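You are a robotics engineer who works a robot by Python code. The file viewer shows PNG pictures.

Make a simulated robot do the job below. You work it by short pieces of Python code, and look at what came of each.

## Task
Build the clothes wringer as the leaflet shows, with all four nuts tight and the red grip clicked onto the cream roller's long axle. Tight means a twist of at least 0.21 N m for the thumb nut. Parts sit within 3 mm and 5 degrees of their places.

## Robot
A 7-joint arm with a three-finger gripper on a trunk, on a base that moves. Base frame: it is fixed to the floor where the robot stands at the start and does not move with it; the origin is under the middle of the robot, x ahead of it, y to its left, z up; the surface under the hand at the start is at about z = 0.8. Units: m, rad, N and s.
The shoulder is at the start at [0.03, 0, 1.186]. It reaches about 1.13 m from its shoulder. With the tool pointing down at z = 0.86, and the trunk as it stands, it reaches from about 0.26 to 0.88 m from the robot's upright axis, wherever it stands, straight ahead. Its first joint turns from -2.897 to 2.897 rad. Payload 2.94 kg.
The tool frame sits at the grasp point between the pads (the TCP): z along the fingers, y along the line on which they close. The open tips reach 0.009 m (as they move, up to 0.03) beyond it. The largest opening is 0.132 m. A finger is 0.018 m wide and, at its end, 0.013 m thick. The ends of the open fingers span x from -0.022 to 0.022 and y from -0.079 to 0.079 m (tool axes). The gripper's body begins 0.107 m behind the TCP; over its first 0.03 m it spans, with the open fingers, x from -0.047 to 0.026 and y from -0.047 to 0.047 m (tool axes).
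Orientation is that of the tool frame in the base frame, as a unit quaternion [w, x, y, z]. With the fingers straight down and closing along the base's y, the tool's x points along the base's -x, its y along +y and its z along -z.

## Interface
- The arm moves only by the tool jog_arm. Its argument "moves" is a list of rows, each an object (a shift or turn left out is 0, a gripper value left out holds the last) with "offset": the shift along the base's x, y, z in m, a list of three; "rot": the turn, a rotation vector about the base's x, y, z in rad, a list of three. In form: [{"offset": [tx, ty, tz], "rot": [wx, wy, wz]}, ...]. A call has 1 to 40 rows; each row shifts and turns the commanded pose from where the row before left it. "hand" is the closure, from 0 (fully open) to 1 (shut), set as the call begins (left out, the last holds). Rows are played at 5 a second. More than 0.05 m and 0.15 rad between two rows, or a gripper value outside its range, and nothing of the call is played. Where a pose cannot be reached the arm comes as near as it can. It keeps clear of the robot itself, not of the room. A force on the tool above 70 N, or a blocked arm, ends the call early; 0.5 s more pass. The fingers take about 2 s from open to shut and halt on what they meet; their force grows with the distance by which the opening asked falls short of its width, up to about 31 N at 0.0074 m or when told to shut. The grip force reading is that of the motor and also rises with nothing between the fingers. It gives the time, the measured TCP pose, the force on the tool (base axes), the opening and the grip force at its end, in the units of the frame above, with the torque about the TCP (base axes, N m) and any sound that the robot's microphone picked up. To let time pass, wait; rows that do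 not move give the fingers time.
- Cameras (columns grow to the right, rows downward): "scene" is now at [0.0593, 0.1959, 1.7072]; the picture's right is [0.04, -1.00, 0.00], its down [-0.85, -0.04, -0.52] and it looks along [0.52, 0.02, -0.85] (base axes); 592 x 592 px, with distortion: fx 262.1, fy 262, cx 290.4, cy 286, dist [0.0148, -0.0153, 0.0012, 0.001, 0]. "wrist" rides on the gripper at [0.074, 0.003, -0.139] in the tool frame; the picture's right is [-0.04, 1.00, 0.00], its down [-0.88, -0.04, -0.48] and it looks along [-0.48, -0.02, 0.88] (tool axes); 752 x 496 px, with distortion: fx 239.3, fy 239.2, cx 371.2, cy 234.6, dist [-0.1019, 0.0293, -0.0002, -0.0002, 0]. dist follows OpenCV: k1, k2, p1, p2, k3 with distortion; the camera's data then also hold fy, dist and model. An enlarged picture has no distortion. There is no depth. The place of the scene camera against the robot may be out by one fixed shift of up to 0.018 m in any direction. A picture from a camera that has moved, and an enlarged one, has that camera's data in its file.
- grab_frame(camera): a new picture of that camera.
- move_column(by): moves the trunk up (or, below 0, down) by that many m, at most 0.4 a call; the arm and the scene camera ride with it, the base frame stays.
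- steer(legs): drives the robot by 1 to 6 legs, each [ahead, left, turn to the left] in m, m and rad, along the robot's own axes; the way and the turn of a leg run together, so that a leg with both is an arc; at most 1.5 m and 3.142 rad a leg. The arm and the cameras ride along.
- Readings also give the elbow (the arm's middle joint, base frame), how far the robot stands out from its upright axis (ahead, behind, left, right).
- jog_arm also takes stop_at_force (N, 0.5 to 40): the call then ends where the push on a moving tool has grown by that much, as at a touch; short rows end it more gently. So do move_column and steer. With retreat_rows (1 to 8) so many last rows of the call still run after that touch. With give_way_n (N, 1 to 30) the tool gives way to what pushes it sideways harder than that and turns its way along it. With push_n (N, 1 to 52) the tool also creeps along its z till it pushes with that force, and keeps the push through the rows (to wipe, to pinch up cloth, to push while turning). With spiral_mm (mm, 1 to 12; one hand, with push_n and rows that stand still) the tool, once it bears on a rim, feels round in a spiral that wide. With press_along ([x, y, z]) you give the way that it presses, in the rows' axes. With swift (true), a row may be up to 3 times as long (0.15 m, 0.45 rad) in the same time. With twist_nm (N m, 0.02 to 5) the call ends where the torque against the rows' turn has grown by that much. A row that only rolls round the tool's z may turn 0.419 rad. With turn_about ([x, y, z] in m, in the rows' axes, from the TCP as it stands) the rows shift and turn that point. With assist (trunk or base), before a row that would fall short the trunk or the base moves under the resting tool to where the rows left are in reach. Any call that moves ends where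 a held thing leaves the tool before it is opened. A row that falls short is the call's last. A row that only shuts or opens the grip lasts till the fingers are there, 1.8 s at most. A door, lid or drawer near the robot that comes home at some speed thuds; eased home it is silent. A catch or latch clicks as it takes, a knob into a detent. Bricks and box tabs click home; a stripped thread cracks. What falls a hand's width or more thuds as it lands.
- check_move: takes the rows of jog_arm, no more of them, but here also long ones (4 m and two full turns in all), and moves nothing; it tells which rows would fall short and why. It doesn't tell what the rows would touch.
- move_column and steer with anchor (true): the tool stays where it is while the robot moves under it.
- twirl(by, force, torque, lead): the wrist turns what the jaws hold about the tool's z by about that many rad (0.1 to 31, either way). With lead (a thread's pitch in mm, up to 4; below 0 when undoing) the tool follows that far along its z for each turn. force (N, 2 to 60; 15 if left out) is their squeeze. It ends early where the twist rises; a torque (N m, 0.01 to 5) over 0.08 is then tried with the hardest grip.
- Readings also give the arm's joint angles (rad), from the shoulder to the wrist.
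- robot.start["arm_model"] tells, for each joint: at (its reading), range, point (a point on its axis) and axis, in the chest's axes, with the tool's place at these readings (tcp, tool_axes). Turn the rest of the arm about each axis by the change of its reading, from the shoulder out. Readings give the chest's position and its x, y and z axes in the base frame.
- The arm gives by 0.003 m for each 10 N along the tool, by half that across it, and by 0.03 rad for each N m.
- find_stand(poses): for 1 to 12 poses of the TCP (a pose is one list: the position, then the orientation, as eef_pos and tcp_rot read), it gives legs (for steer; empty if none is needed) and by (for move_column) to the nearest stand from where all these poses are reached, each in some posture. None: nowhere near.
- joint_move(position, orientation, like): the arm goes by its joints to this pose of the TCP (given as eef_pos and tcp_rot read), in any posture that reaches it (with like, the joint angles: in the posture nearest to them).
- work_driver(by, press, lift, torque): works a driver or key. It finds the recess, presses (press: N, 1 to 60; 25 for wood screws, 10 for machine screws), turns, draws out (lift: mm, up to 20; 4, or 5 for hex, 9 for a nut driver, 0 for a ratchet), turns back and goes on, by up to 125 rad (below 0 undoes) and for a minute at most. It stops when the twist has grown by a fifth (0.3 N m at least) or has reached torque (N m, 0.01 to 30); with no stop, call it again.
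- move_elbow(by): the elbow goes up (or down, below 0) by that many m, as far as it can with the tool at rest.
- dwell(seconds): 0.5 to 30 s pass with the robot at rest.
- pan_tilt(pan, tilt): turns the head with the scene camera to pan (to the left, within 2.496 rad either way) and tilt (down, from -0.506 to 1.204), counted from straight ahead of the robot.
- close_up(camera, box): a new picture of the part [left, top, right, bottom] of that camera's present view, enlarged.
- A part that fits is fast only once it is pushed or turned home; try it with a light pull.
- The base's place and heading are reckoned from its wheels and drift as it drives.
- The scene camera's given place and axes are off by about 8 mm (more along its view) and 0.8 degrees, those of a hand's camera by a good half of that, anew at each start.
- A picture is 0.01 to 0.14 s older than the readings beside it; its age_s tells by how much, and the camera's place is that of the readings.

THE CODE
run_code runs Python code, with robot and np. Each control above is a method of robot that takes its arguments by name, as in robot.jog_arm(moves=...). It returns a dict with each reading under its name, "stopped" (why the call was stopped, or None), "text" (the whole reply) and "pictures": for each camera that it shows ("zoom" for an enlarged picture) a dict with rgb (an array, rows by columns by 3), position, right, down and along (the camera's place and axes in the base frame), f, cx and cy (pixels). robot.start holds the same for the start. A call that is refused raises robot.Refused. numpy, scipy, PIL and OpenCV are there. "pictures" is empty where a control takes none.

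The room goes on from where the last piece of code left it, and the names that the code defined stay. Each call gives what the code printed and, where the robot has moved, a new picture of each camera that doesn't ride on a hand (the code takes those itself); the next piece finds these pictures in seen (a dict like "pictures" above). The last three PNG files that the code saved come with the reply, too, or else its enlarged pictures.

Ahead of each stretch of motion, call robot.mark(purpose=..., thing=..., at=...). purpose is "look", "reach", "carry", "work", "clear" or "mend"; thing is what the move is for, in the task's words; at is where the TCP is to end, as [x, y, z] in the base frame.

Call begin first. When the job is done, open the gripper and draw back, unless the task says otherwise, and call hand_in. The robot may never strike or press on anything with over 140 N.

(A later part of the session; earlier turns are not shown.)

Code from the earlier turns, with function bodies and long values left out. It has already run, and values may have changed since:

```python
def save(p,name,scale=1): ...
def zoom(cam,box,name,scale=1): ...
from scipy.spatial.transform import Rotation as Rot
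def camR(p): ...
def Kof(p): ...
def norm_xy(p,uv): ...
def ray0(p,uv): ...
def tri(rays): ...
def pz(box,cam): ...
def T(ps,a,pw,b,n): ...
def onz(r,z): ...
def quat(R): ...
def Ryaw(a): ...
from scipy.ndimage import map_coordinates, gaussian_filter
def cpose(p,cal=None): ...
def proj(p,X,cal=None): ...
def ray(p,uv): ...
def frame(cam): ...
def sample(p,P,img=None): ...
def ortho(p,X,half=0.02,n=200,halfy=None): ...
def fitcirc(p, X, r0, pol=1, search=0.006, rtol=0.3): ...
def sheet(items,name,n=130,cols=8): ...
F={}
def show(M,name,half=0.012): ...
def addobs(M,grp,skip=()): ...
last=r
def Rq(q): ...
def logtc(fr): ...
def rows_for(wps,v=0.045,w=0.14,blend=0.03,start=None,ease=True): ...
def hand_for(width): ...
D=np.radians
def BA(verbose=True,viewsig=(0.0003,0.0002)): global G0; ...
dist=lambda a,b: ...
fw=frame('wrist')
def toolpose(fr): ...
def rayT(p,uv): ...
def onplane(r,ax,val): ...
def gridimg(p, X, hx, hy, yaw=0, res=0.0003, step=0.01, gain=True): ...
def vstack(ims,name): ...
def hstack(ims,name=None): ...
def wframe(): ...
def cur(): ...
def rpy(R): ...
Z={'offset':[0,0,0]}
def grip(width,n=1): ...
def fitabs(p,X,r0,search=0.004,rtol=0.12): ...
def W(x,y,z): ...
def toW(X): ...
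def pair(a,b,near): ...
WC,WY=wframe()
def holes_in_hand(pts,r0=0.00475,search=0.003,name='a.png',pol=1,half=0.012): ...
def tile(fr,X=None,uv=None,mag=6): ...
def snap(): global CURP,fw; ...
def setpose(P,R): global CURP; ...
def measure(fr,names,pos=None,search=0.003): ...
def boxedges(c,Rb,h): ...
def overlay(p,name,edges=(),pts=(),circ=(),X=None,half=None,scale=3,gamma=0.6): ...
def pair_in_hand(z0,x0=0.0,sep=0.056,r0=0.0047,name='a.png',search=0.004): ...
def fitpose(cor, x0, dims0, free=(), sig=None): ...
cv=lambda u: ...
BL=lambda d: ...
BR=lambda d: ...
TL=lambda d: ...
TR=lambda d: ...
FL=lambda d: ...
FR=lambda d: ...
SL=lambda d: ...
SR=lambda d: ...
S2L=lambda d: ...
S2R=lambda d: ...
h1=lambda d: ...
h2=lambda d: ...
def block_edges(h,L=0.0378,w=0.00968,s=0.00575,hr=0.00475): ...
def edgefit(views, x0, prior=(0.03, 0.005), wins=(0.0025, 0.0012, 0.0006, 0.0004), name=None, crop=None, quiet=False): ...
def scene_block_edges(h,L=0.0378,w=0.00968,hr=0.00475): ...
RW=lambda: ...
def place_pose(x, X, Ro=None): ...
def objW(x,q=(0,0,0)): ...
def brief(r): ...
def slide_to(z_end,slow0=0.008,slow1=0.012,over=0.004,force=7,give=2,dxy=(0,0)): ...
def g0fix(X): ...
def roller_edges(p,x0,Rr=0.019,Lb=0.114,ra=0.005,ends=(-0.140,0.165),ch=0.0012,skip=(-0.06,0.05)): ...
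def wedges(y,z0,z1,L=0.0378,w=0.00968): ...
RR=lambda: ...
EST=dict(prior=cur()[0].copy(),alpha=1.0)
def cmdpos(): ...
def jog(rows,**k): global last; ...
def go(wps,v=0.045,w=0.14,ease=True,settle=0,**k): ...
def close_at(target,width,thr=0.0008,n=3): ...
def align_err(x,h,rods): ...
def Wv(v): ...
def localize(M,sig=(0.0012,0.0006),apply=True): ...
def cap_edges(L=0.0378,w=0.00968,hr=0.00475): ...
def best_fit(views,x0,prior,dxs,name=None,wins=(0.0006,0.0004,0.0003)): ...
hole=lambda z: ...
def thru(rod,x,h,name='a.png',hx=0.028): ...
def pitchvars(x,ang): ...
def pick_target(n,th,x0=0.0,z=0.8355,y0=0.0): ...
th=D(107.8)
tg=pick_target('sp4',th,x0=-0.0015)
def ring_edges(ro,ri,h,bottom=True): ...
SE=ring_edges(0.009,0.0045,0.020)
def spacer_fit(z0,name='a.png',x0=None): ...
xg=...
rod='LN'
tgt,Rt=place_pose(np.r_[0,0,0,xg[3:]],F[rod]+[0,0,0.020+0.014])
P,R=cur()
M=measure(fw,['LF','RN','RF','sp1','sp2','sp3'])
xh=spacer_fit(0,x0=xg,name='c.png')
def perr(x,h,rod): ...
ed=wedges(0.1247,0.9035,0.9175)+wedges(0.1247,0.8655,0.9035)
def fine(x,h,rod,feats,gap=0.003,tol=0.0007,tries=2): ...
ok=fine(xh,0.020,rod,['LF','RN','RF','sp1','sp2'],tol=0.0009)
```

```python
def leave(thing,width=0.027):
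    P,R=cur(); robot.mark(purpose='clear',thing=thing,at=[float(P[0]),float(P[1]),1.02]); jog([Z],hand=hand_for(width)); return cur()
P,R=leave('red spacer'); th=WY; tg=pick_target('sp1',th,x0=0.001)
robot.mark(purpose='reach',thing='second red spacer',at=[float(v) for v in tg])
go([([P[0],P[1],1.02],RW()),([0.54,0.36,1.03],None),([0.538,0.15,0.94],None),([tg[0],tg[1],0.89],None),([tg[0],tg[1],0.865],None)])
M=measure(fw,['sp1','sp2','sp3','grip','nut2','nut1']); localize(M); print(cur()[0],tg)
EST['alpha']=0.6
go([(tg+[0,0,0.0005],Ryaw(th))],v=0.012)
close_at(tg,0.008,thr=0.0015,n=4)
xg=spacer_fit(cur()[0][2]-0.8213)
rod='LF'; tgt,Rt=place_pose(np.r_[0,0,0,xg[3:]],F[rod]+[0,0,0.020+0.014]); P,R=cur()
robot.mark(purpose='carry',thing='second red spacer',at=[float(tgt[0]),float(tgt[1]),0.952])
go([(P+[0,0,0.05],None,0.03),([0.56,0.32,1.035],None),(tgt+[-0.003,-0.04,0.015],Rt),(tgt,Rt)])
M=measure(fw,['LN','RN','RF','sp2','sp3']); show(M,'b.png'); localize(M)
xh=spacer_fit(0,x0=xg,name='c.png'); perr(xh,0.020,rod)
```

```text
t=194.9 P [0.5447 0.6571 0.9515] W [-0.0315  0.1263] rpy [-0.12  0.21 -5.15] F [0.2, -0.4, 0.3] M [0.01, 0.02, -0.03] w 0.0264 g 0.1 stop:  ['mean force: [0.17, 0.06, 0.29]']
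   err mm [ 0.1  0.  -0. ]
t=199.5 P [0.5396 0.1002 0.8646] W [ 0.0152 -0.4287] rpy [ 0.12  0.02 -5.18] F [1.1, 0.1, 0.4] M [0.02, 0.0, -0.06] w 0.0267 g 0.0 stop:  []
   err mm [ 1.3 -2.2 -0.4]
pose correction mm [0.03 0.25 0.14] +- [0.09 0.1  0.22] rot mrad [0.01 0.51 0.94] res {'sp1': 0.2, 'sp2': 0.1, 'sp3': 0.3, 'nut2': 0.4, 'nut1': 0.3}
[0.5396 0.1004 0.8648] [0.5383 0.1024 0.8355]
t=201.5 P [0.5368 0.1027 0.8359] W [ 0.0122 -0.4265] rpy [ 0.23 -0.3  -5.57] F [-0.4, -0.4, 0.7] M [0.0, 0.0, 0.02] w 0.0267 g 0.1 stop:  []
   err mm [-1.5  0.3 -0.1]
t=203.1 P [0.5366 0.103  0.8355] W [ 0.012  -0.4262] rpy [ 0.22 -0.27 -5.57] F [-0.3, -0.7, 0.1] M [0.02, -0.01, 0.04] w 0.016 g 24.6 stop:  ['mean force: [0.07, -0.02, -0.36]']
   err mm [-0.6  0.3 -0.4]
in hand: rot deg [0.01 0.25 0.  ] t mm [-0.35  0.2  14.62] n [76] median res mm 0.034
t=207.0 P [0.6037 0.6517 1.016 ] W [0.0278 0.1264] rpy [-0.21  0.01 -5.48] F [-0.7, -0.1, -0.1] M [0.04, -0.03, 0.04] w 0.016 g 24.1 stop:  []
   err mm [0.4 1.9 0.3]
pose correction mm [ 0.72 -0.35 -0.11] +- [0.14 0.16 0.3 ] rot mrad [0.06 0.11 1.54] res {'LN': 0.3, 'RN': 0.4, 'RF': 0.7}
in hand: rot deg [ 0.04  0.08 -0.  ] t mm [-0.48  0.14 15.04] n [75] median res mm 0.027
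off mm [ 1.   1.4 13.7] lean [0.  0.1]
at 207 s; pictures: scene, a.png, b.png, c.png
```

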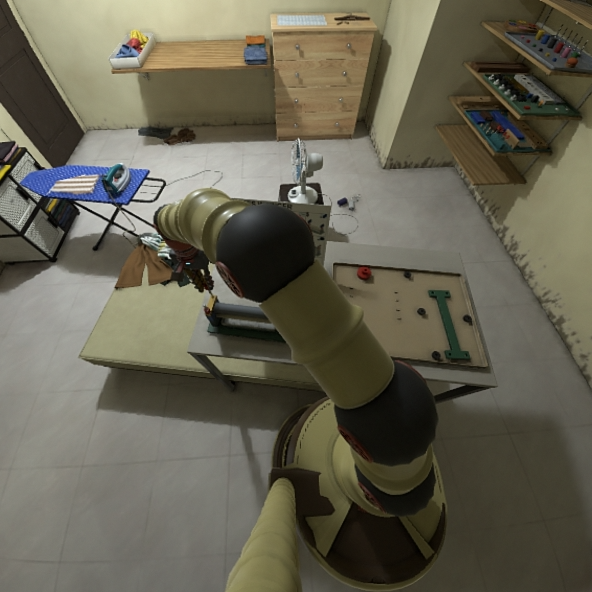

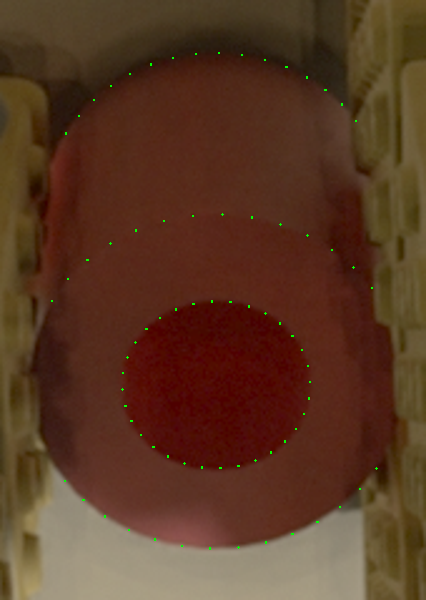

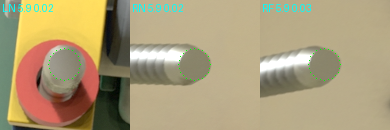

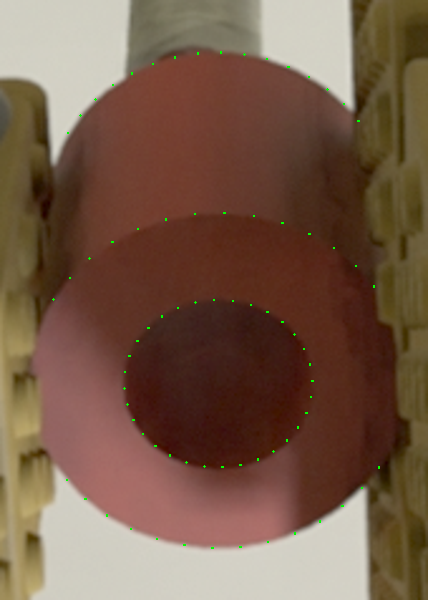

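```python
ok=fine(xh,0.020,rod,['LN','RN','RF'],tol=0.0009)
if ok:
    slide_to(0.9180+0.020+xh[5],force=6,over=0.005); b=objW(xh,(0,0,0.020)); print(b)
    if b[2]<0.9205:
        P,R=leave('second red spacer'); th=D(-26); tg=pick_target('sp3',th,x0=0.0003)
        robot.mark(purpose='reach',thing='third red spacer',at=[float(v) for v in tg])
        go([([P[0],P[1],1.02],RW()),([0.53,0.34,1.03],Ryaw(D(-15))),([0.487,0.15,0.94],Ryaw(th)),([tg[0],tg[1],0.89],None),([tg[0],tg[1],0.865],None)])
        M=measure(fw,['sp2','sp3','grip','nut2','nut1','nut4']); localize(M); print(cur()[0],tg); save(fw,'w.png')
```

```text
t=208.5 P [0.6042 0.6493 1.0059] W [0.0285 0.124 ] rpy [-0.25  0.02 -5.46] F [0.2, 0.5, -0.1] M [-0.03, -0.02, -0.01] w 0.016 g 24.2 stop:  []
   err mm [1.7 0.3 0.9]
pose correction mm [-0.37 -0.34 -0.49] +- [0.13 0.16 0.3 ] rot mrad [0.39 0.27 0.53] res {'LN': 0.4, 'RN': 0.4, 'RF': 0.7}
off mm [ 0.6 -1.1  3.3] lean [0.  0.1]
t=208.9 P [0.6019 0.6501 1.0047] W [0.0262 0.1246] rpy [-0.31 -0.   -5.48] F [0.5, -0.2, -0.3] M [0.01, 0.04, 0.0] w 0.016 g 24.4 stop:  []
   err mm [-1.   0.  -0.4]
pose correction mm [ 0.87 -0.09 -0.32] +- [0.14 0.15 0.3 ] rot mrad [0.32 0.08 1.21] res {'LN': 0.2, 'RN': 0.3, 'RF': 0.6}
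off mm [-0.5 -0.1  2.2] lean [0.  0.1]
t=210.8 P [0.6028 0.6512 0.9837] W [0.0269 0.1258] rpy [-0.22 -0.34 -5.47] F [1.5, -0.5, -0.7] M [0.0, -0.03, 0.02] w 0.016 g 24.5 stop: stopped in row 5: the force on the tool changed by as much as was asked; the commanded pose now lies on the ro []
[0.0276 0.1258 0.9487]
at 211 s; pictures: scene, 765_zoom.png, 766_zoom.png, 767_zoom.png
```

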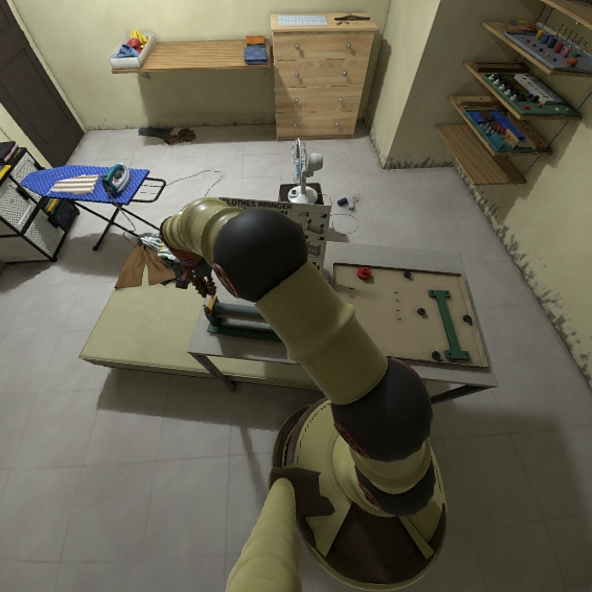

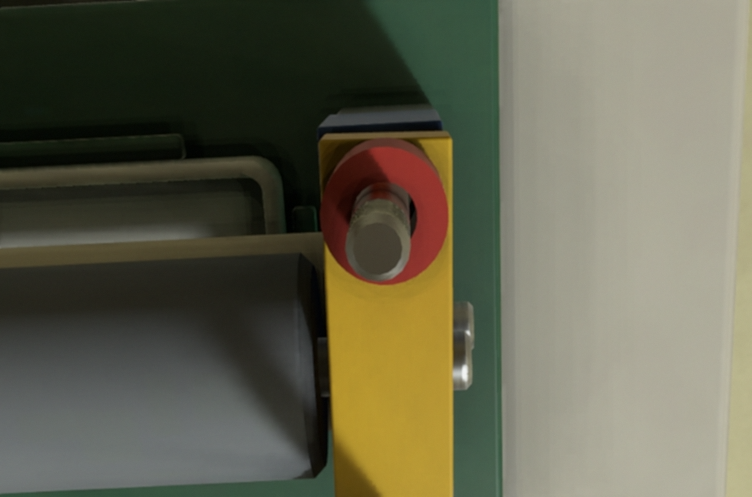

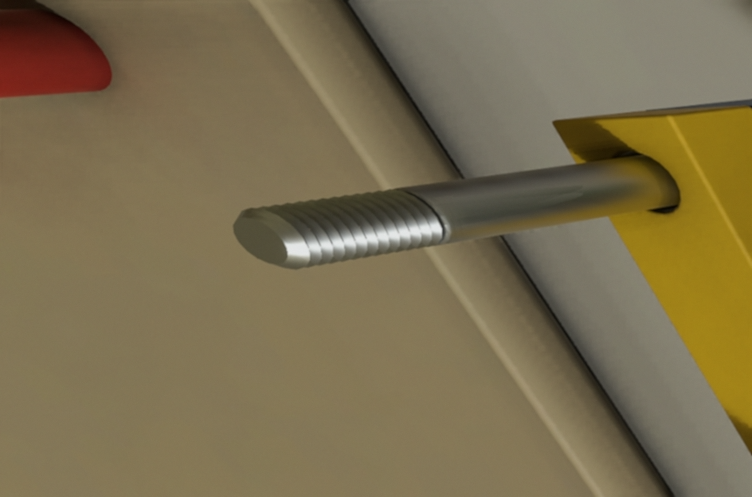

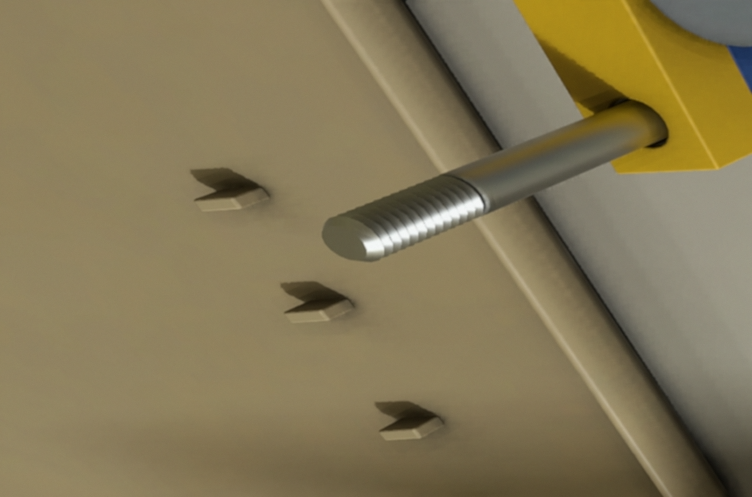

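```python
localize(measure(fw,['LN','RN','RF'])); e=perr(xh,0.020,rod)
slide_to(0.9180+0.020+xh[5],force=7,over=0.005,slow0=0.004,dxy=np.clip(-Wv(e),-0.0007,0.0007)); b=objW(xh,(0,0,0.020)); print(b)
save(tile(fw,uv=(372,210),mag=3),'w.png')
```

```text
pose correction mm [ 0.3  -0.88 -0.43] +- [0.13 0.16 0.31] rot mrad [ 0.34 -0.06  1.02] res {'LN': 0.5, 'RF': 0.3}
off mm [ -0.    0.3 -18.8] lean [-0.1  0.1]
t=213.1 P [0.603  0.6511 0.9515] W [0.0272 0.1258] rpy [-0.16 -0.24 -5.42] F [0.1, -0.7, 6.1] M [-0.03, 0.03, -0.01] w 0.016 g 23.9 stop:  []
[0.0278 0.1258 0.9165]
at 213 s; pictures: scene, w.png
```

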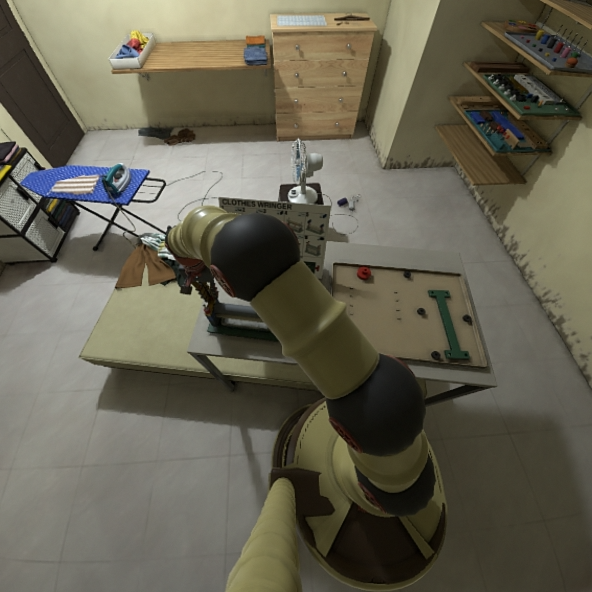

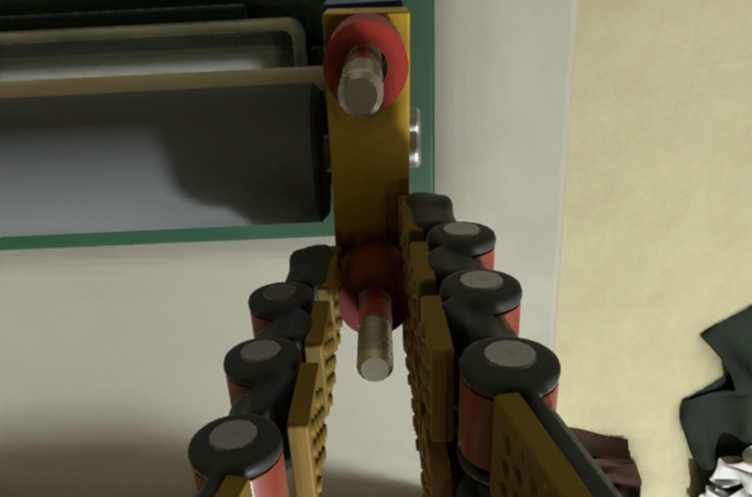

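```python
P,R=leave('second red spacer'); th=D(-26); tg=pick_target('sp3',th,x0=0.0003)
robot.mark(purpose='reach',thing='third red spacer',at=[float(v) for v in tg])
go([([P[0],P[1],1.02],RW()),([0.53,0.34,1.03],Ryaw(D(-15))),([0.487,0.15,0.94],Ryaw(th)),([tg[0],tg[1],0.89],None),([tg[0],tg[1],0.865],None)])
M=measure(fw,['sp2','sp3','grip','nut2','nut1','nut4']); localize(M); print(cur()[0],tg); save(fw,'w.png')
EST['alpha']=0.6
go([(tg+[0,0,0.018],Ryaw(th),0.01),(tg,None,0.005)],stop_at_force=4,ease=False)
if last['stopped'] is None:
    close_at(tg,0.008,thr=0.0015,n=4)
    xg=spacer_fit(cur()[0][2]-0.8213)
    rod='RF'; tgt,Rt=place_pose(np.r_[0,0,0,xg[3:]],F[rod]+[0,0,0.020+0.014]); P,R=cur()
    robot.mark(purpose='carry',thing='third red spacer',at=[float(tgt[0]),float(tgt[1]),0.952])
    go([(P+[0,0,0.05],None,0.03),([0.54,0.27,1.02],Ryaw(D(-12))),(tgt+[-0.008,-0.035,0.015],Rt),(tgt,Rt)])
    M=measure(fw,['LN','LF','RN','sp2']); show(M,'b.png'); localize(M)
    xh=spacer_fit(0,x0=xg,name='c.png'); perr(xh,0.020,rod)
```

```text
t=214.2 P [0.6033 0.6512 0.9516] W [0.0274 0.1258] rpy [-0.46 -0.08 -5.49] F [0.6, -0.2, 0.5] M [0.02, -0.01, -0.02] w 0.0271 g 0.1 stop:  ['mean force: [0.26, -0.23, 0.42]']
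   err mm [0.2 0.1 0.1]
t=218.7 P [0.48   0.1077 0.8607] W [-0.0448 -0.4268] rpy [  0.2   -0.04 -26.05] F [0.9, 0.6, -0.7] M [0.02, -0.01, -0.02] w 0.0271 g 0.1 stop:  []
   err mm [ 0.1 -0.1 -4.3]
pose correction mm [ 0.88 -0.89  0.07] +- [0.16 0.15 0.27] rot mrad [-0.25 -0.12  0.75] res {'sp2': 0.3, 'nut1': 0.3}
[0.4809 0.1068 0.8608] [0.4799 0.1078 0.8355]
t=220.3 P [0.479  0.1087 0.8344] W [-0.046  -0.4259] rpy [  0.19  -0.12 -25.98] F [-0.7, 0.0, 0.4] M [-0.04, -0.01, 0.03] w 0.0271 g 0.0 stop:  []
   err mm [-1.   0.9 -1.1]
t=222.2 P [0.4796 0.1071 0.834 ] W [-0.0452 -0.4274] rpy [  0.12  -0.07 -26.04] F [-0.7, -0.5, 0.9] M [-0.01, 0.01, -0.01] w 0.0161 g 21.1 stop:  ['mean force: [-0.08, 0.08, 0.11]']
   err mm [ 0.4 -1.3 -0.6]
in hand: rot deg [ 0.26 -0.87  0.  ] t mm [-3.43 -0.42 12.53] n [49] median res mm 0.064
t=224.8 P [0.5776 0.4034 1.014 ] W [ 0.0249 -0.1233] rpy [-0.27  0.01 -5.21] F [0.1, 0.4, 0.3] M [-0.02, -0.01, 0.0] w 0.0161 g 20.3 stop:  []
   err mm [0.4 1.  0.7]
pose correction mm [0.51 0.23 0.54] +- [0.13 0.16 0.11] rot mrad [-1.49  0.34  0.11] res {'LN': 0.4, 'LF': 0.4, 'RN': 0.8, 'sp2': 0.3}
in hand: rot deg [-0.26  3.06  0.  ] t mm [-2.58  0.23 11.02] n [53] median res mm 0.075
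off mm [-1.1  1.9 16.8] lean [1.1 0. ]
at 225 s; pictures: scene, a.png, b.png, c.png
```

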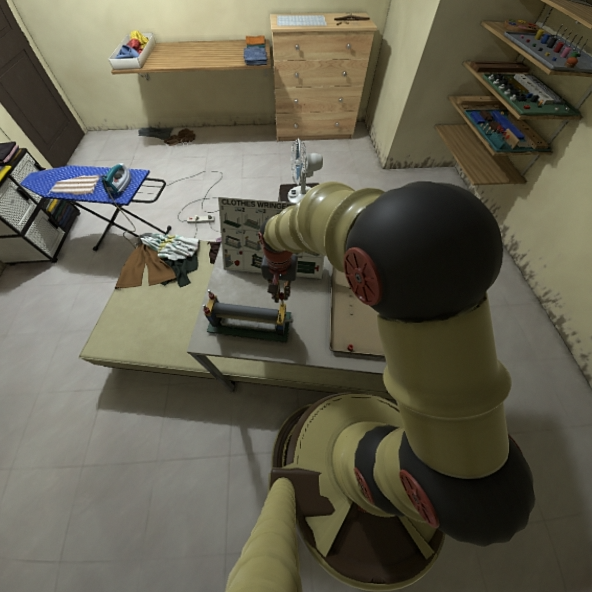

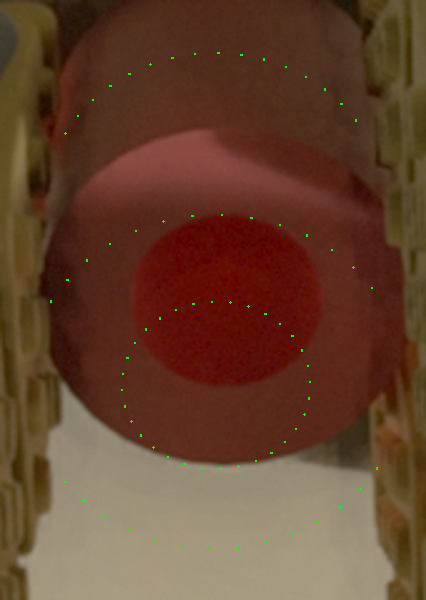

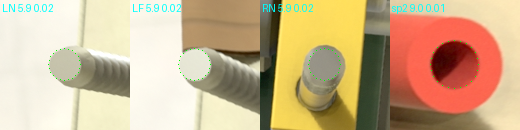

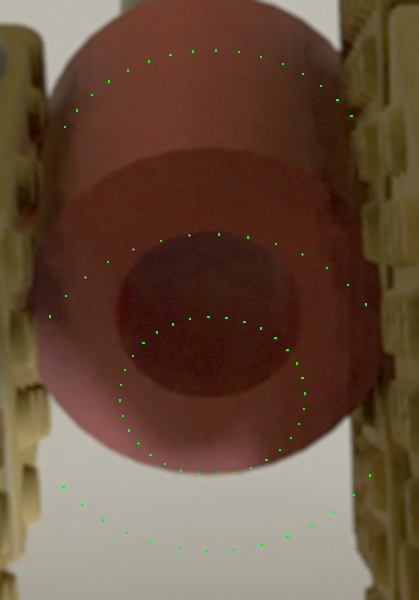

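```python
def grid_init(p,model,x0,dxs):
    Pt,Rt_=cur(); q,t=model; g=gaussian_filter(255*(np.asarray(p['rgb'],np.float32)/255)**0.6,(1.2,1.2,0)); best=None
    for dx in dxs:
        x=np.array(x0)+dx; w_=lambda q:proj(p,Pt+(x[3:6]+Rot.from_rotvec(x[:3]).apply(q))@Rt_.T)
        u=w_(q); tn=w_(q+1e-4*t)-u; tn/=np.linalg.norm(tn,axis=1,keepdims=True); nn=np.c_[-tn[:,1],tn[:,0]]
        v=[np.stack([map_coordinates(g[...,c],[(u+k*nn)[:,1],(u+k*nn)[:,0]],order=1,mode='nearest') for c in range(3)],-1) for k in(-2,2)]
        s=np.minimum(np.linalg.norm(v[0]-v[1],axis=1),14).sum()
        if best is None or s>best[0]: best=(s,x)
    return best[1]
def spacer_fit(z0,name='a.png',xr=(-0.005,0.008),model=None):
    model=SE if model is None else model
    P,R=cur(); p=tile(fw,X=P+R@np.array([0,0,z0+0.005]),mag=6 if model is SE else 5)
    x=grid_init(p,model,[0,0,0,0,0,z0],[np.array([0,0,0,a,b,0]) for a in np.arange(xr[0],xr[1],0.0003) for b in np.arange(-0.0009,0.001,0.0003)])
    return best_fit([(p,model)],x,(np.array([0.01,0.05,0.001]),np.array([0.002,0.002,0.0007])),[np.array([0,a,0,0,0,0]) for a in(-0.05,0,0.05)],name=name)
xh=spacer_fit(0.0128,name='c.png'); perr(xh,0.020,rod)
```

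```text
in hand: rot deg [ 0.1   0.01 -0.  ] t mm [ 0.4   0.2  13.86] n [76] median res mm 0.028
off mm [-3.   1.7 13.9] lean [0.  0.2]
at 225 s; pictures: c.png
```

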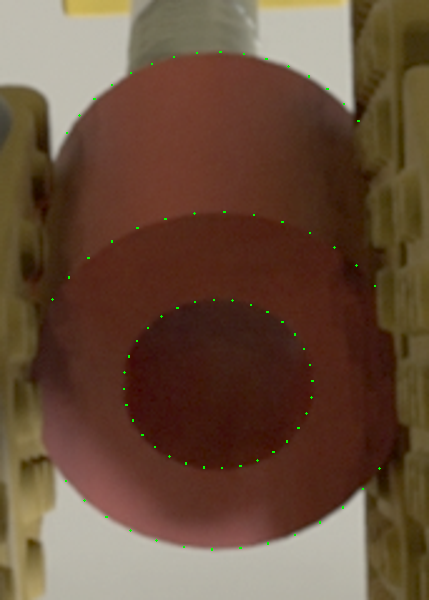

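```python
def seat(x,h,rod,zb,feats):
    for i in range(3):
        slide_to(zb+0.0005+h+x[5],force=7,over=0.005,slow0=0.008 if i==0 else 0.004,dxy=(0,0) if i==0 else np.clip(-Wv(e),-0.0007,0.0007)); b=objW(x,(0,0,h)); print(b)
        if b[2]<zb+0.003: return True
        if b[2]>0.964: return False
        localize(measure(fw,feats)); e=perr(x,h,rod)
    return False
ft=['LN','LF','RN','sp2']
ok=fine(xh,0.020,rod,ft,tol=0.0009) and seat(xh,0.020,rod,0.9175,ft); print(ok)
save(tile(fw,uv=(372,210),mag=3),'w.png')
```

```text
t=226.3 P [0.58   0.4008 1.0027] W [ 0.0275 -0.1256] rpy [-0.26 -0.03 -5.21] F [0.3, 0.2, -0.2] M [0.02, 0.06, 0.0] w 0.0161 g 20.6 stop:  []
   err mm [-0.3  0.  -0. ]
pose correction mm [ 0.2   0.21 -0.21] +- [0.12 0.15 0.11] rot mrad [-0.81  0.6  -0.24] res {'LN': 0.3, 'LF': 0.3, 'RN': 0.9, 'sp2': 0.4}
off mm [-0.7 -0.7  1.9] lean [0.  0.1]
t=226.8 P [0.5808 0.4017 1.0027] W [ 0.0282 -0.1247] rpy [-0.27  0.07 -5.16] F [0.2, 0.3, -0.1] M [-0.04, -0.01, 0.01] w 0.0161 g 20.7 stop:  []
   err mm [-0.2  0.1  0.1]
pose correction mm [ 0.53 -0.54  0.09] +- [0.12 0.15 0.11] rot mrad [-0.69  0.22 -0.65] res {'LN': 0.3, 'LF': 0.3, 'RN': 0.4, 'sp2': 0.2}
off mm [ 0.4 -0.5  2.1] lean [0.  0.1]
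t=230.3 P [0.581  0.4012 0.9514] W [ 0.0284 -0.1252] rpy [-0.36  0.13 -5.28] F [0.1, -1.4, 0.8] M [0.02, 0.01, 0.02] w 0.0161 g 20.3 stop: stopped in row 9: the force on the tool changed by as much as was asked; the commanded pose now lies on the ro []
[ 0.028  -0.1252  0.9176]
True
at 230 s; pictures: scene, w.png
```

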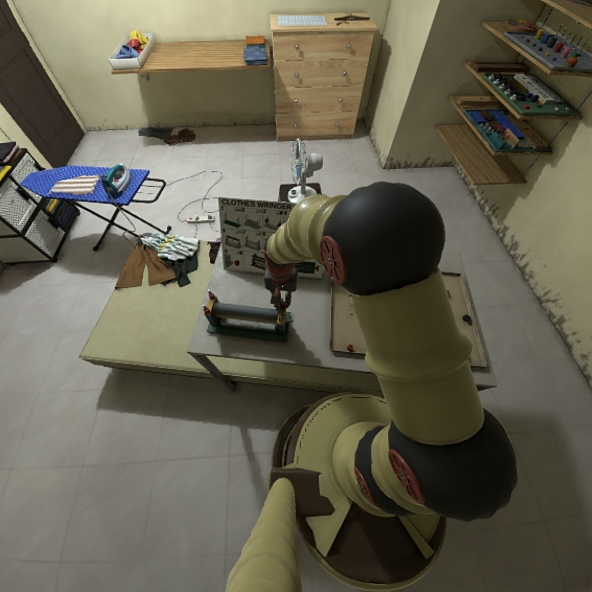

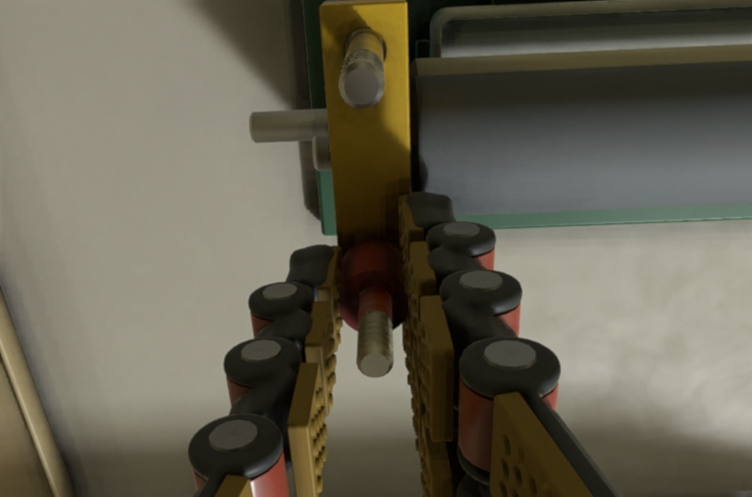

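```python
P,R=leave('third red spacer',0.026); th=D(-24.5); tg=pick_target('sp2',th,x0=0.005,z=0.836)
robot.mark(purpose='reach',thing='fourth red spacer',at=[float(v) for v in tg])
go([([P[0],P[1],1.02],RW()),([0.53,0.28,1.01],Ryaw(D(-15))),([tg[0]+0.004,tg[1]+0.01,0.92],Ryaw(th)),([tg[0],tg[1],0.885],None),([tg[0],tg[1],0.863],None,0.02)],settle=1)
M=measure(fw,['sp2','grip','nut2','nut1','nut4','bar2','bar1']); localize(M); print(cur()[0],tg)
def footprint(Pt,Rt_,w,z):
    E=[]
    for x0,x1,y0,y1 in[(-0.009,0.009,-w/2-0.013,-w/2),(0.004,0.022,w/2,w/2+0.013),(-0.022,-0.004,w/2,w/2+0.013)]:
        C=[Pt+Rt_@np.array([a,b,0]) for a,b in[(x0,y0),(x1,y0),(x1,y1),(x0,y1)]]
        for c_ in C: c_[2]=z
        E+=[(C[i],C[(i+1)%4]) for i in range(4)]
    return E
overlay(tile(fw,X=F['sp2'],mag=4),'a.png',footprint(tg,Ryaw(th),0.026,0.8155),scale=1.5)
```

```text
t=231.1 P [0.5806 0.4016 0.9505] W [ 0.028  -0.1248] rpy [-0.35  0.1  -5.27] F [0.3, 0.2, 0.3] M [0.02, 0.02, 0.0] w 0.0261 g 0.0 stop:  ['mean force: [0.23, 0.47, 0.09]']
   err mm [-0.4  0.3 -1. ]
t=233.7 P [0.4813 0.1544 0.8644] W [-0.0479 -0.3801] rpy [  0.05  -0.1  -24.15] F [0.0, -0.4, 0.0] M [0.01, -0.04, 0.01] w 0.0261 g 0.1 stop:  []
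   err mm [-0.5 -0.5  1.4]
pose correction mm [ 0.32 -0.15 -0.98] +- [0.18 0.15 0.37] rot mrad [ 1.01  0.22 -0.64] res {'sp2': 0.4, 'nut2': 0.5, 'nut1': 0.8, 'bar2': 0.7}
[0.4816 0.1543 0.8634] [0.4818 0.155  0.836 ]
at 234 s; pictures: scene, a.png
```

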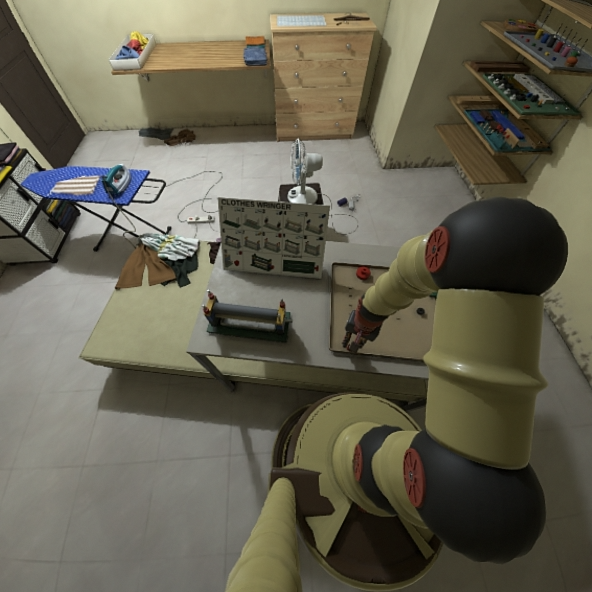

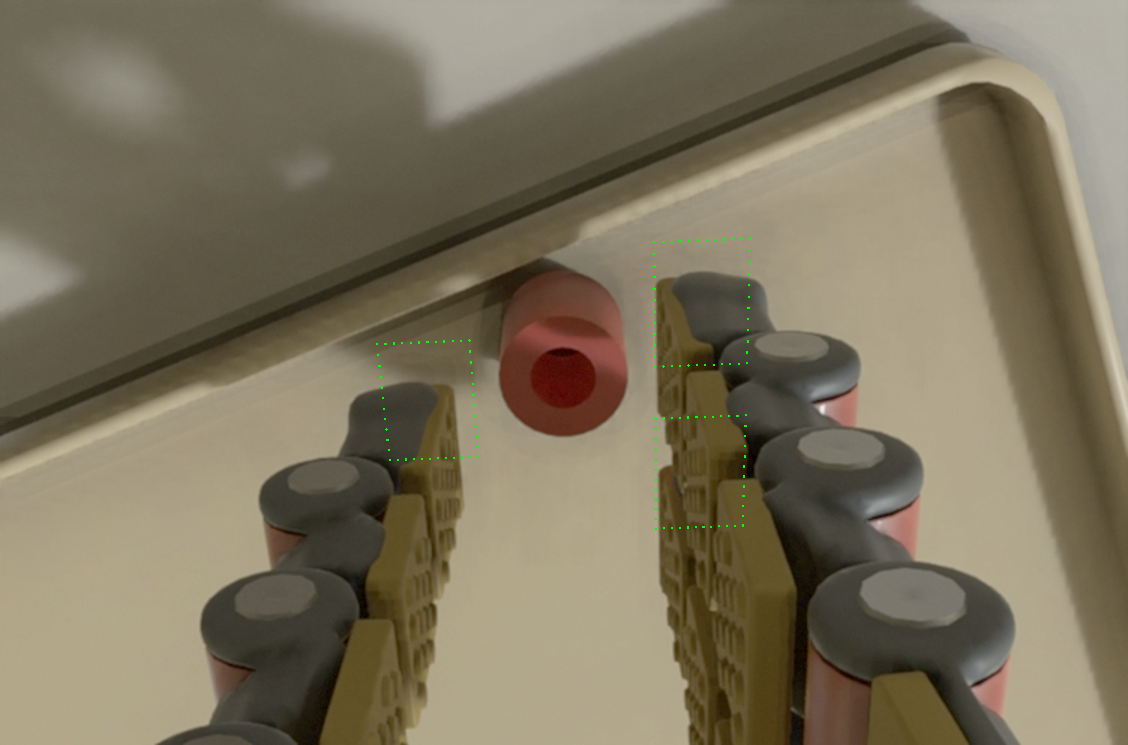

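```python
EST['alpha']=0.7
go([(tg+[0,0,0.018],Ryaw(th),0.01),(tg,None,0.005)],stop_at_force=4,ease=False)
x=spacer_fit(cur()[0][2]-0.8213,xr=(0,0.010),name='b.png')
if last['stopped'] is None and x[3]<0.0068:
    jog([Z]*3,hand=hand_for(0.008))
    xg=spacer_fit(cur()[0][2]-0.8213,xr=(-0.003,0.010))
save(tile(fw,uv=(372,220),mag=4),'w.png')
```

```text
t=235.3 P [0.4815 0.155  0.8362] W [-0.0477 -0.3796] rpy [  0.04  -0.12 -24.7 ] F [0.1, -0.2, -0.7] M [-0.01, 0.0, 0.01] w 0.0261 g 0.0 stop:  []
   err mm [-0.2  0.   0.2]
in hand: rot deg [0.13 0.13 0.  ] t mm [ 4.33  0.3  15.3 ] n [76] median res mm 0.027
t=236.7 P [0.4809 0.1552 0.8363] W [-0.0484 -0.3794] rpy [  0.    -0.07 -24.71] F [-0.1, -0.2, 0.8] M [0.02, -0.01, 0.02] w 0.0172 g 23.7 stop:  ['mean force: [-0.22, -0.14, 0.15]']
   err mm [-0.7  0.2  0.1]
in hand: rot deg [ 0.21  0.12 -0.  ] t mm [ 4.26 -0.24 15.66] n [76] median res mm 0.027
at 237 s; pictures: scene, b.png, a.png, w.png
```

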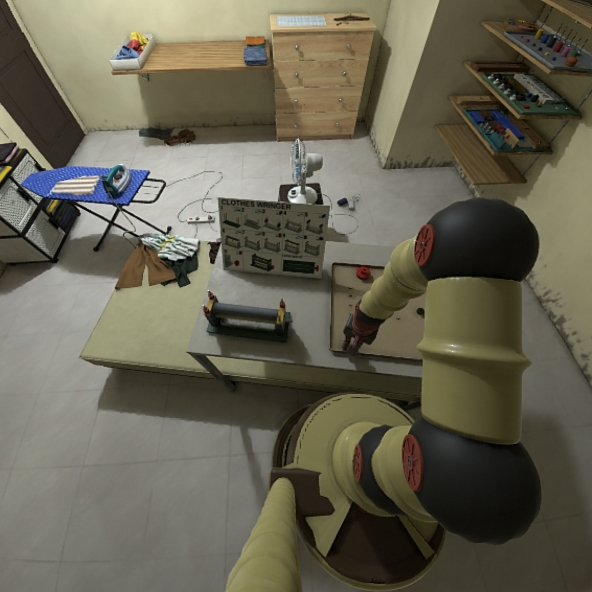

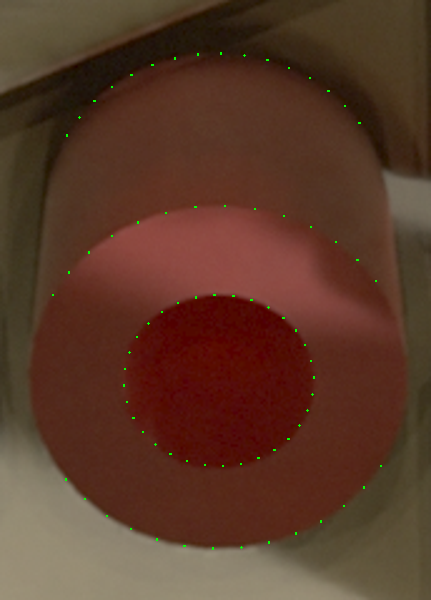

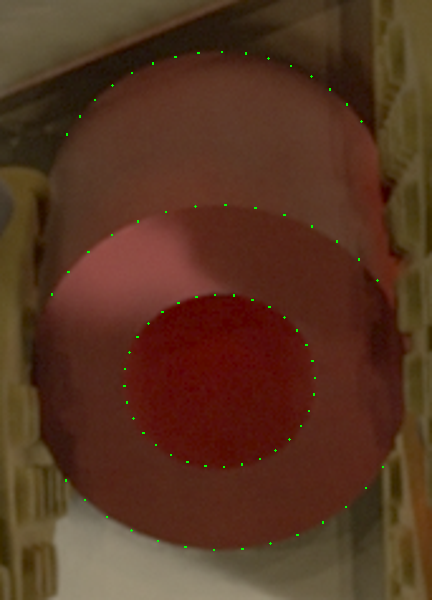

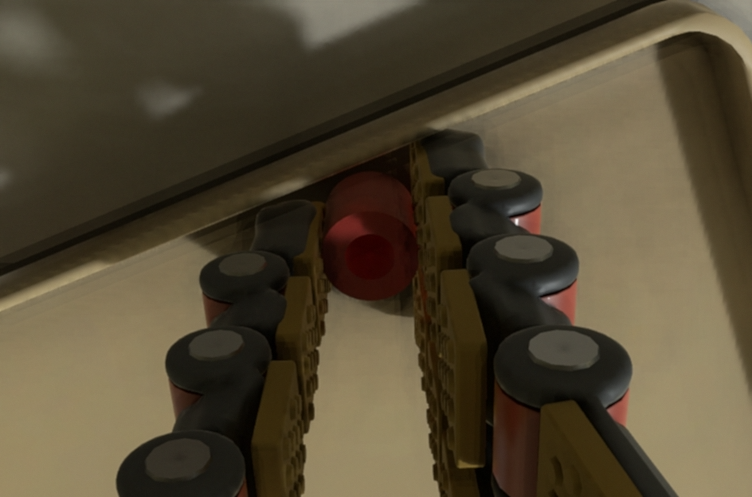

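```python
rod='RN'; tgt,Rt=place_pose(np.r_[0,0,0,xg[3:]],F[rod]+[0,0,0.020+0.014]); P,R=cur()
robot.mark(purpose='carry',thing='fourth red spacer',at=[float(tgt[0]),float(tgt[1]),0.952])
go([(P+[0,0,0.05],None,0.03),([0.51,0.29,1.02],Ryaw(D(-12))),(tgt+[-0.004,-0.035,0.015],Rt),(tgt,Rt)])
ft=['LN','LF','RF']; M=measure(fw,ft); show(M,'b.png'); localize(M)
xh=spacer_fit(0.0152,name='c.png'); e=perr(xh,0.020,rod)
if abs(xh[1])<0.025 and abs(xh[5]-0.0155)<0.0015:
    ok=fine(xh,0.020,rod,ft,tol=0.0009) and seat(xh,0.020,rod,0.9175,ft); print(ok)
save(tile(fw,uv=(372,210),mag=3),'w.png')
```

```text
t=239.8 P [0.5297 0.4066 1.0146] W [-0.0231 -0.1245] rpy [-0.13  0.31 -5.56] F [0.5, 0.7, 0.0] M [-0.02, 0.02, -0.01] w 0.0172 g 24.2 stop:  []
   err mm [ 0.6 -0.1 -1.9]
pose correction mm [ 0.42  0.99 -0.02] +- [0.2  0.17 0.25] rot mrad [ 0.35 -0.33 -0.25] res {'LN': 0.4, 'LF': 0.5, 'RF': 0.4}
in hand: rot deg [0.18 0.03 0.  ] t mm [ 4.18 -0.27 15.78] n [76] median res mm 0.024
off mm [ 0.8  0.8 12. ] lean [0.1 0.1]
t=240.7 P [0.5291 0.407  1.0067] W [-0.0237 -0.1242] rpy [-0.13  0.28 -5.59] F [-0.5, -0.6, 1.0] M [0.0, 0.05, 0.03] w 0.0172 g 24.2 stop:  []
   err mm [ 0.6  0.7 -0.2]
pose correction mm [ 0.14 -0.2   0.09] +- [0.2  0.16 0.24] rot mrad [ 0.19 -0.22 -0.25] res {'LN': 0.3, 'LF': 0.4, 'RF': 0.2}
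off mm [ 0.  -0.1  4.2] lean [0.1 0.1]
t=244.1 P [0.5295 0.4068 0.9525] W [-0.0234 -0.1244] rpy [-0.13  0.28 -5.59] F [-0.1, 0.0, 0.0] M [-0.03, -0.01, 0.02] w 0.0172 g 24.6 stop: stopped in row 9: the force on the tool changed by as much as was asked; the commanded pose now lies on the ro []
[-0.0277 -0.1248  0.9167]
True
at 244 s; pictures: scene, b.png, c.png, w.png
```

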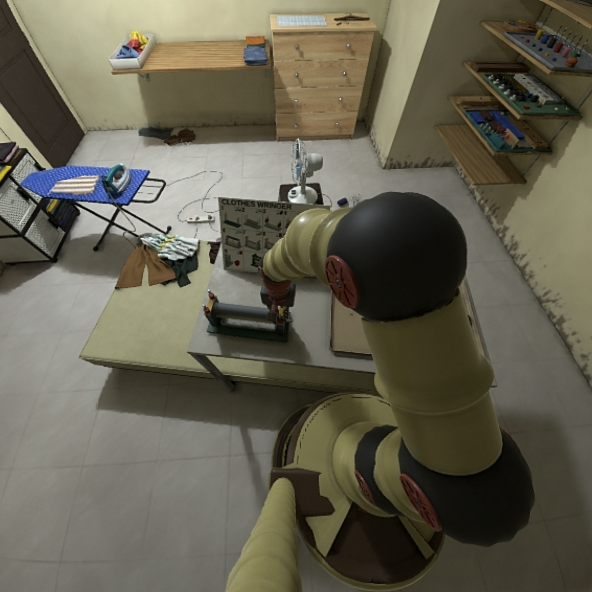

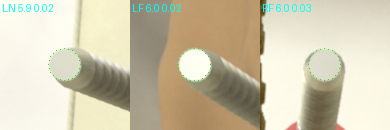

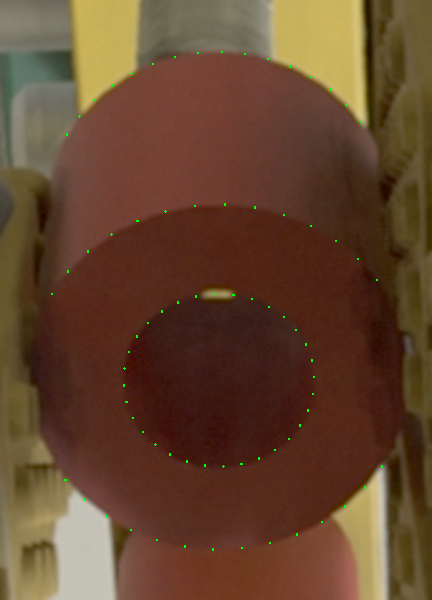

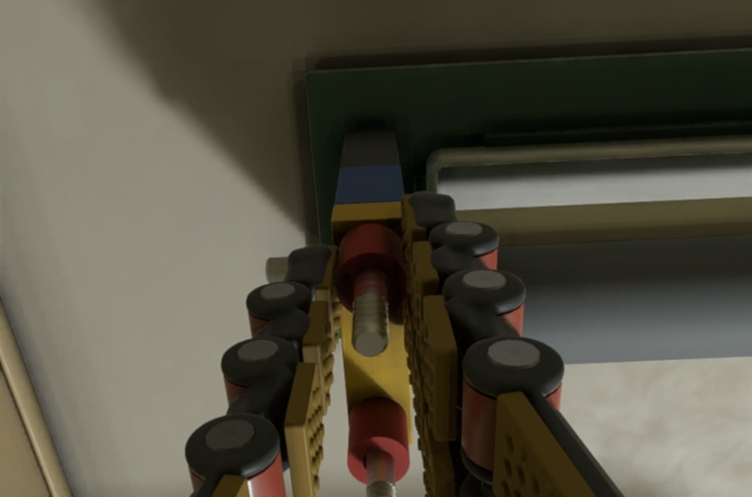

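```python
cb=np.mean([F['bar%d'%i] for i in(1,2,3,4)],0); d=F['bar3']+F['bar4']-F['bar1']-F['bar2']; th=np.arctan2(d[1],d[0]); print(cb,np.degrees(th))
tg=np.r_[cb[:2],0.8325]
P,R=leave('fourth red spacer',0.044)
robot.mark(purpose='reach',thing='green top bar',at=[float(v) for v in tg])
go([([P[0],P[1],1.02],RW()),([0.55,0.2,1.01],None),([tg[0]-0.004,tg[1]+0.05,0.92],Ryaw(th)),([tg[0],tg[1],0.885],None),([tg[0],tg[1],0.862],None,0.02)])
M=measure(fw,['bar1','bar2','bar3','bar4','nut1','nut2','nut3','nut4','grip']); show(M,'a.png'); localize(M); print(cur()[0],tg); save(fw,'w.png')
```

```text
[ 0.5922 -0.2171  0.8129] -0.1490000040805997
t=245.1 P [0.5291 0.4064 0.9521] W [-0.0237 -0.1248] rpy [-0.22  0.36 -5.6 ] F [0.2, 0.4, 0.5] M [-0.01, 0.06, 0.01] w 0.0445 g 0.1 stop:  ['mean force: [-0.02, -0.45, -0.11]']
   err mm [-0.3 -0.4 -0.3]
t=250.0 P [ 0.5924 -0.2182  0.8622] W [ 0.0974 -0.7408] rpy [ 0.25  0.   -0.41] F [-0.2, 0.1, 0.6] M [0.01, 0.03, 0.02] w 0.0445 g 0.1 stop:  []
   err mm [ 0.2 -1.1  0.2]
pose correction mm [ 0.38  0.74 -0.57] +- [0.12 0.09 0.11] rot mrad [0.39 0.38 1.01] res {'bar2': 0.2, 'bar3': 0.9, 'bar4': 0.3, 'nut1': 0.0, 'nut3': 1.3, 'grip': 0.2}
[ 0.5928 -0.2175  0.8616] [ 0.5922 -0.2171  0.8325]
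at 250 s; pictures: scene, a.png, w.png
```

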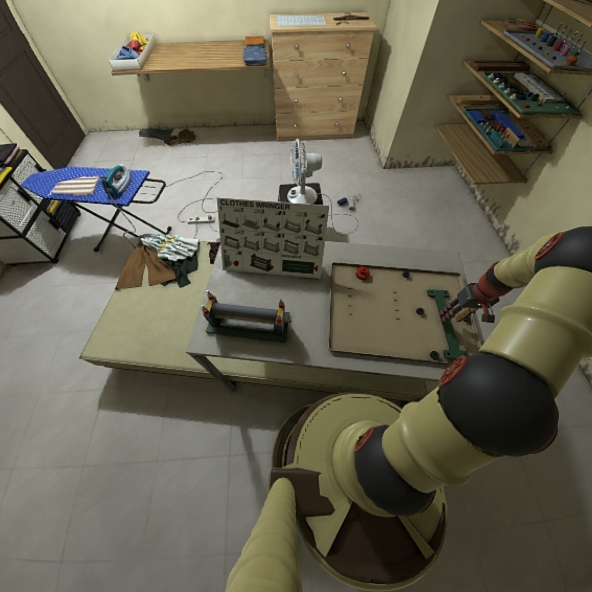

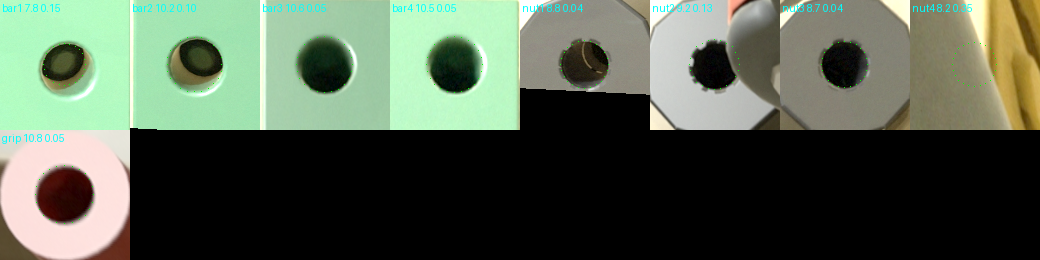

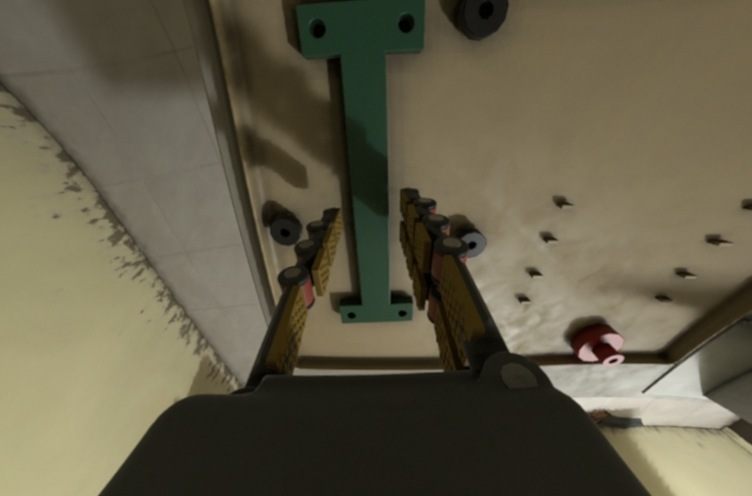

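```python
EST['alpha']=0.7
go([(tg+[0,0,0.012],Ryaw(th),0.01),(tg,None,0.004)],stop_at_force=4,ease=False)
jog([Z]*3,hand=hand_for(0.015))
def bar_edges(kind):
    pts=[];tan=[]
    def seg(A,B,n):
        A=np.array(A,float);B=np.array(B,float)
        for t in np.linspace(0,1,n): pts.append(A+t*(B-A)); tan.append((B-A)/np.linalg.norm(B-A))
    def cir(x,y,n=14,r=0.0051):
        for t in np.linspace(0,2*np.pi,n,endpoint=False): pts.append(np.array([x+r*np.cos(t),y+r*np.sin(t),0])); tan.append(np.array([-np.sin(t),np.cos(t),0]))
    if kind in('near','all'):
        for s in(-1,1): seg((0.108,s*0.015,0),(0.04,s*0.015,0),12); cir(0.125,s*0.028); seg((0.112,s*0.018,0),(0.112,s*0.038,0),5); seg((0.114,s*0.04,0),(0.134,s*0.04,0),5)
    if kind in('far','all'):
        for s in(-1,1): seg((-0.108,s*0.015,0),(-0.06,s*0.015,0),8); cir(-0.125,s*0.028); seg((-0.112,s*0.018,0),(-0.112,s*0.034,0),5)
        seg((-0.138,-0.034,0),(-0.138,0.034,0),10)
    return np.array(pts),np.array(tan)
def bar_fit(x0,name='a.png',scene=False,wins=(0.0015,0.0008,0.0004)):
    P,R=cur(); V=[(tile(fw,uv=(365,50),mag=4),bar_edges('near')),(tile(fw,X=P+R@np.array([-0.11,0,x0[5]]),mag=6),bar_edges('far'))]
    if scene: V.append((tile(frame('scene'),X=P+R@x0[3:],mag=6),bar_edges('all')))
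    return edgefit(V,x0,prior=(np.array([0.005,0.01,0.01]),np.array([0.003,0.002,0.002])),wins=wins,name=name)
xg=bar_fit(np.array([0,0,0,0,-0.0003,cur()[0][2]-0.8129]))
```

```text
t=251.7 P [ 0.5922 -0.2164  0.834 ] W [ 0.097 -0.739] rpy [-0.16  0.17  0.06] F [0.5, 0.1, -0.3] M [-0.01, -0.02, 0.03] w 0.0445 g 0.1 stop:  []
   err mm [-0.   0.7  1.5]
t=253.4 P [ 0.5914 -0.217   0.834 ] W [ 0.0962 -0.7397] rpy [-0.01 -0.37  0.09] F [-0.6, 1.4, 0.2] M [0.04, 0.0, 0.03] w 0.03 g 30.7 stop:  ['mean force: [-0.02, 0.1, 0.03]']
   err mm [-0.8 -0.5  0.4]
in hand: rot deg [-0.01  0.36  0.13] t mm [-0.25 -0.43 21.87] n [51, 62] median res mm 0.078
at 253 s; pictures: scene, a.png
```

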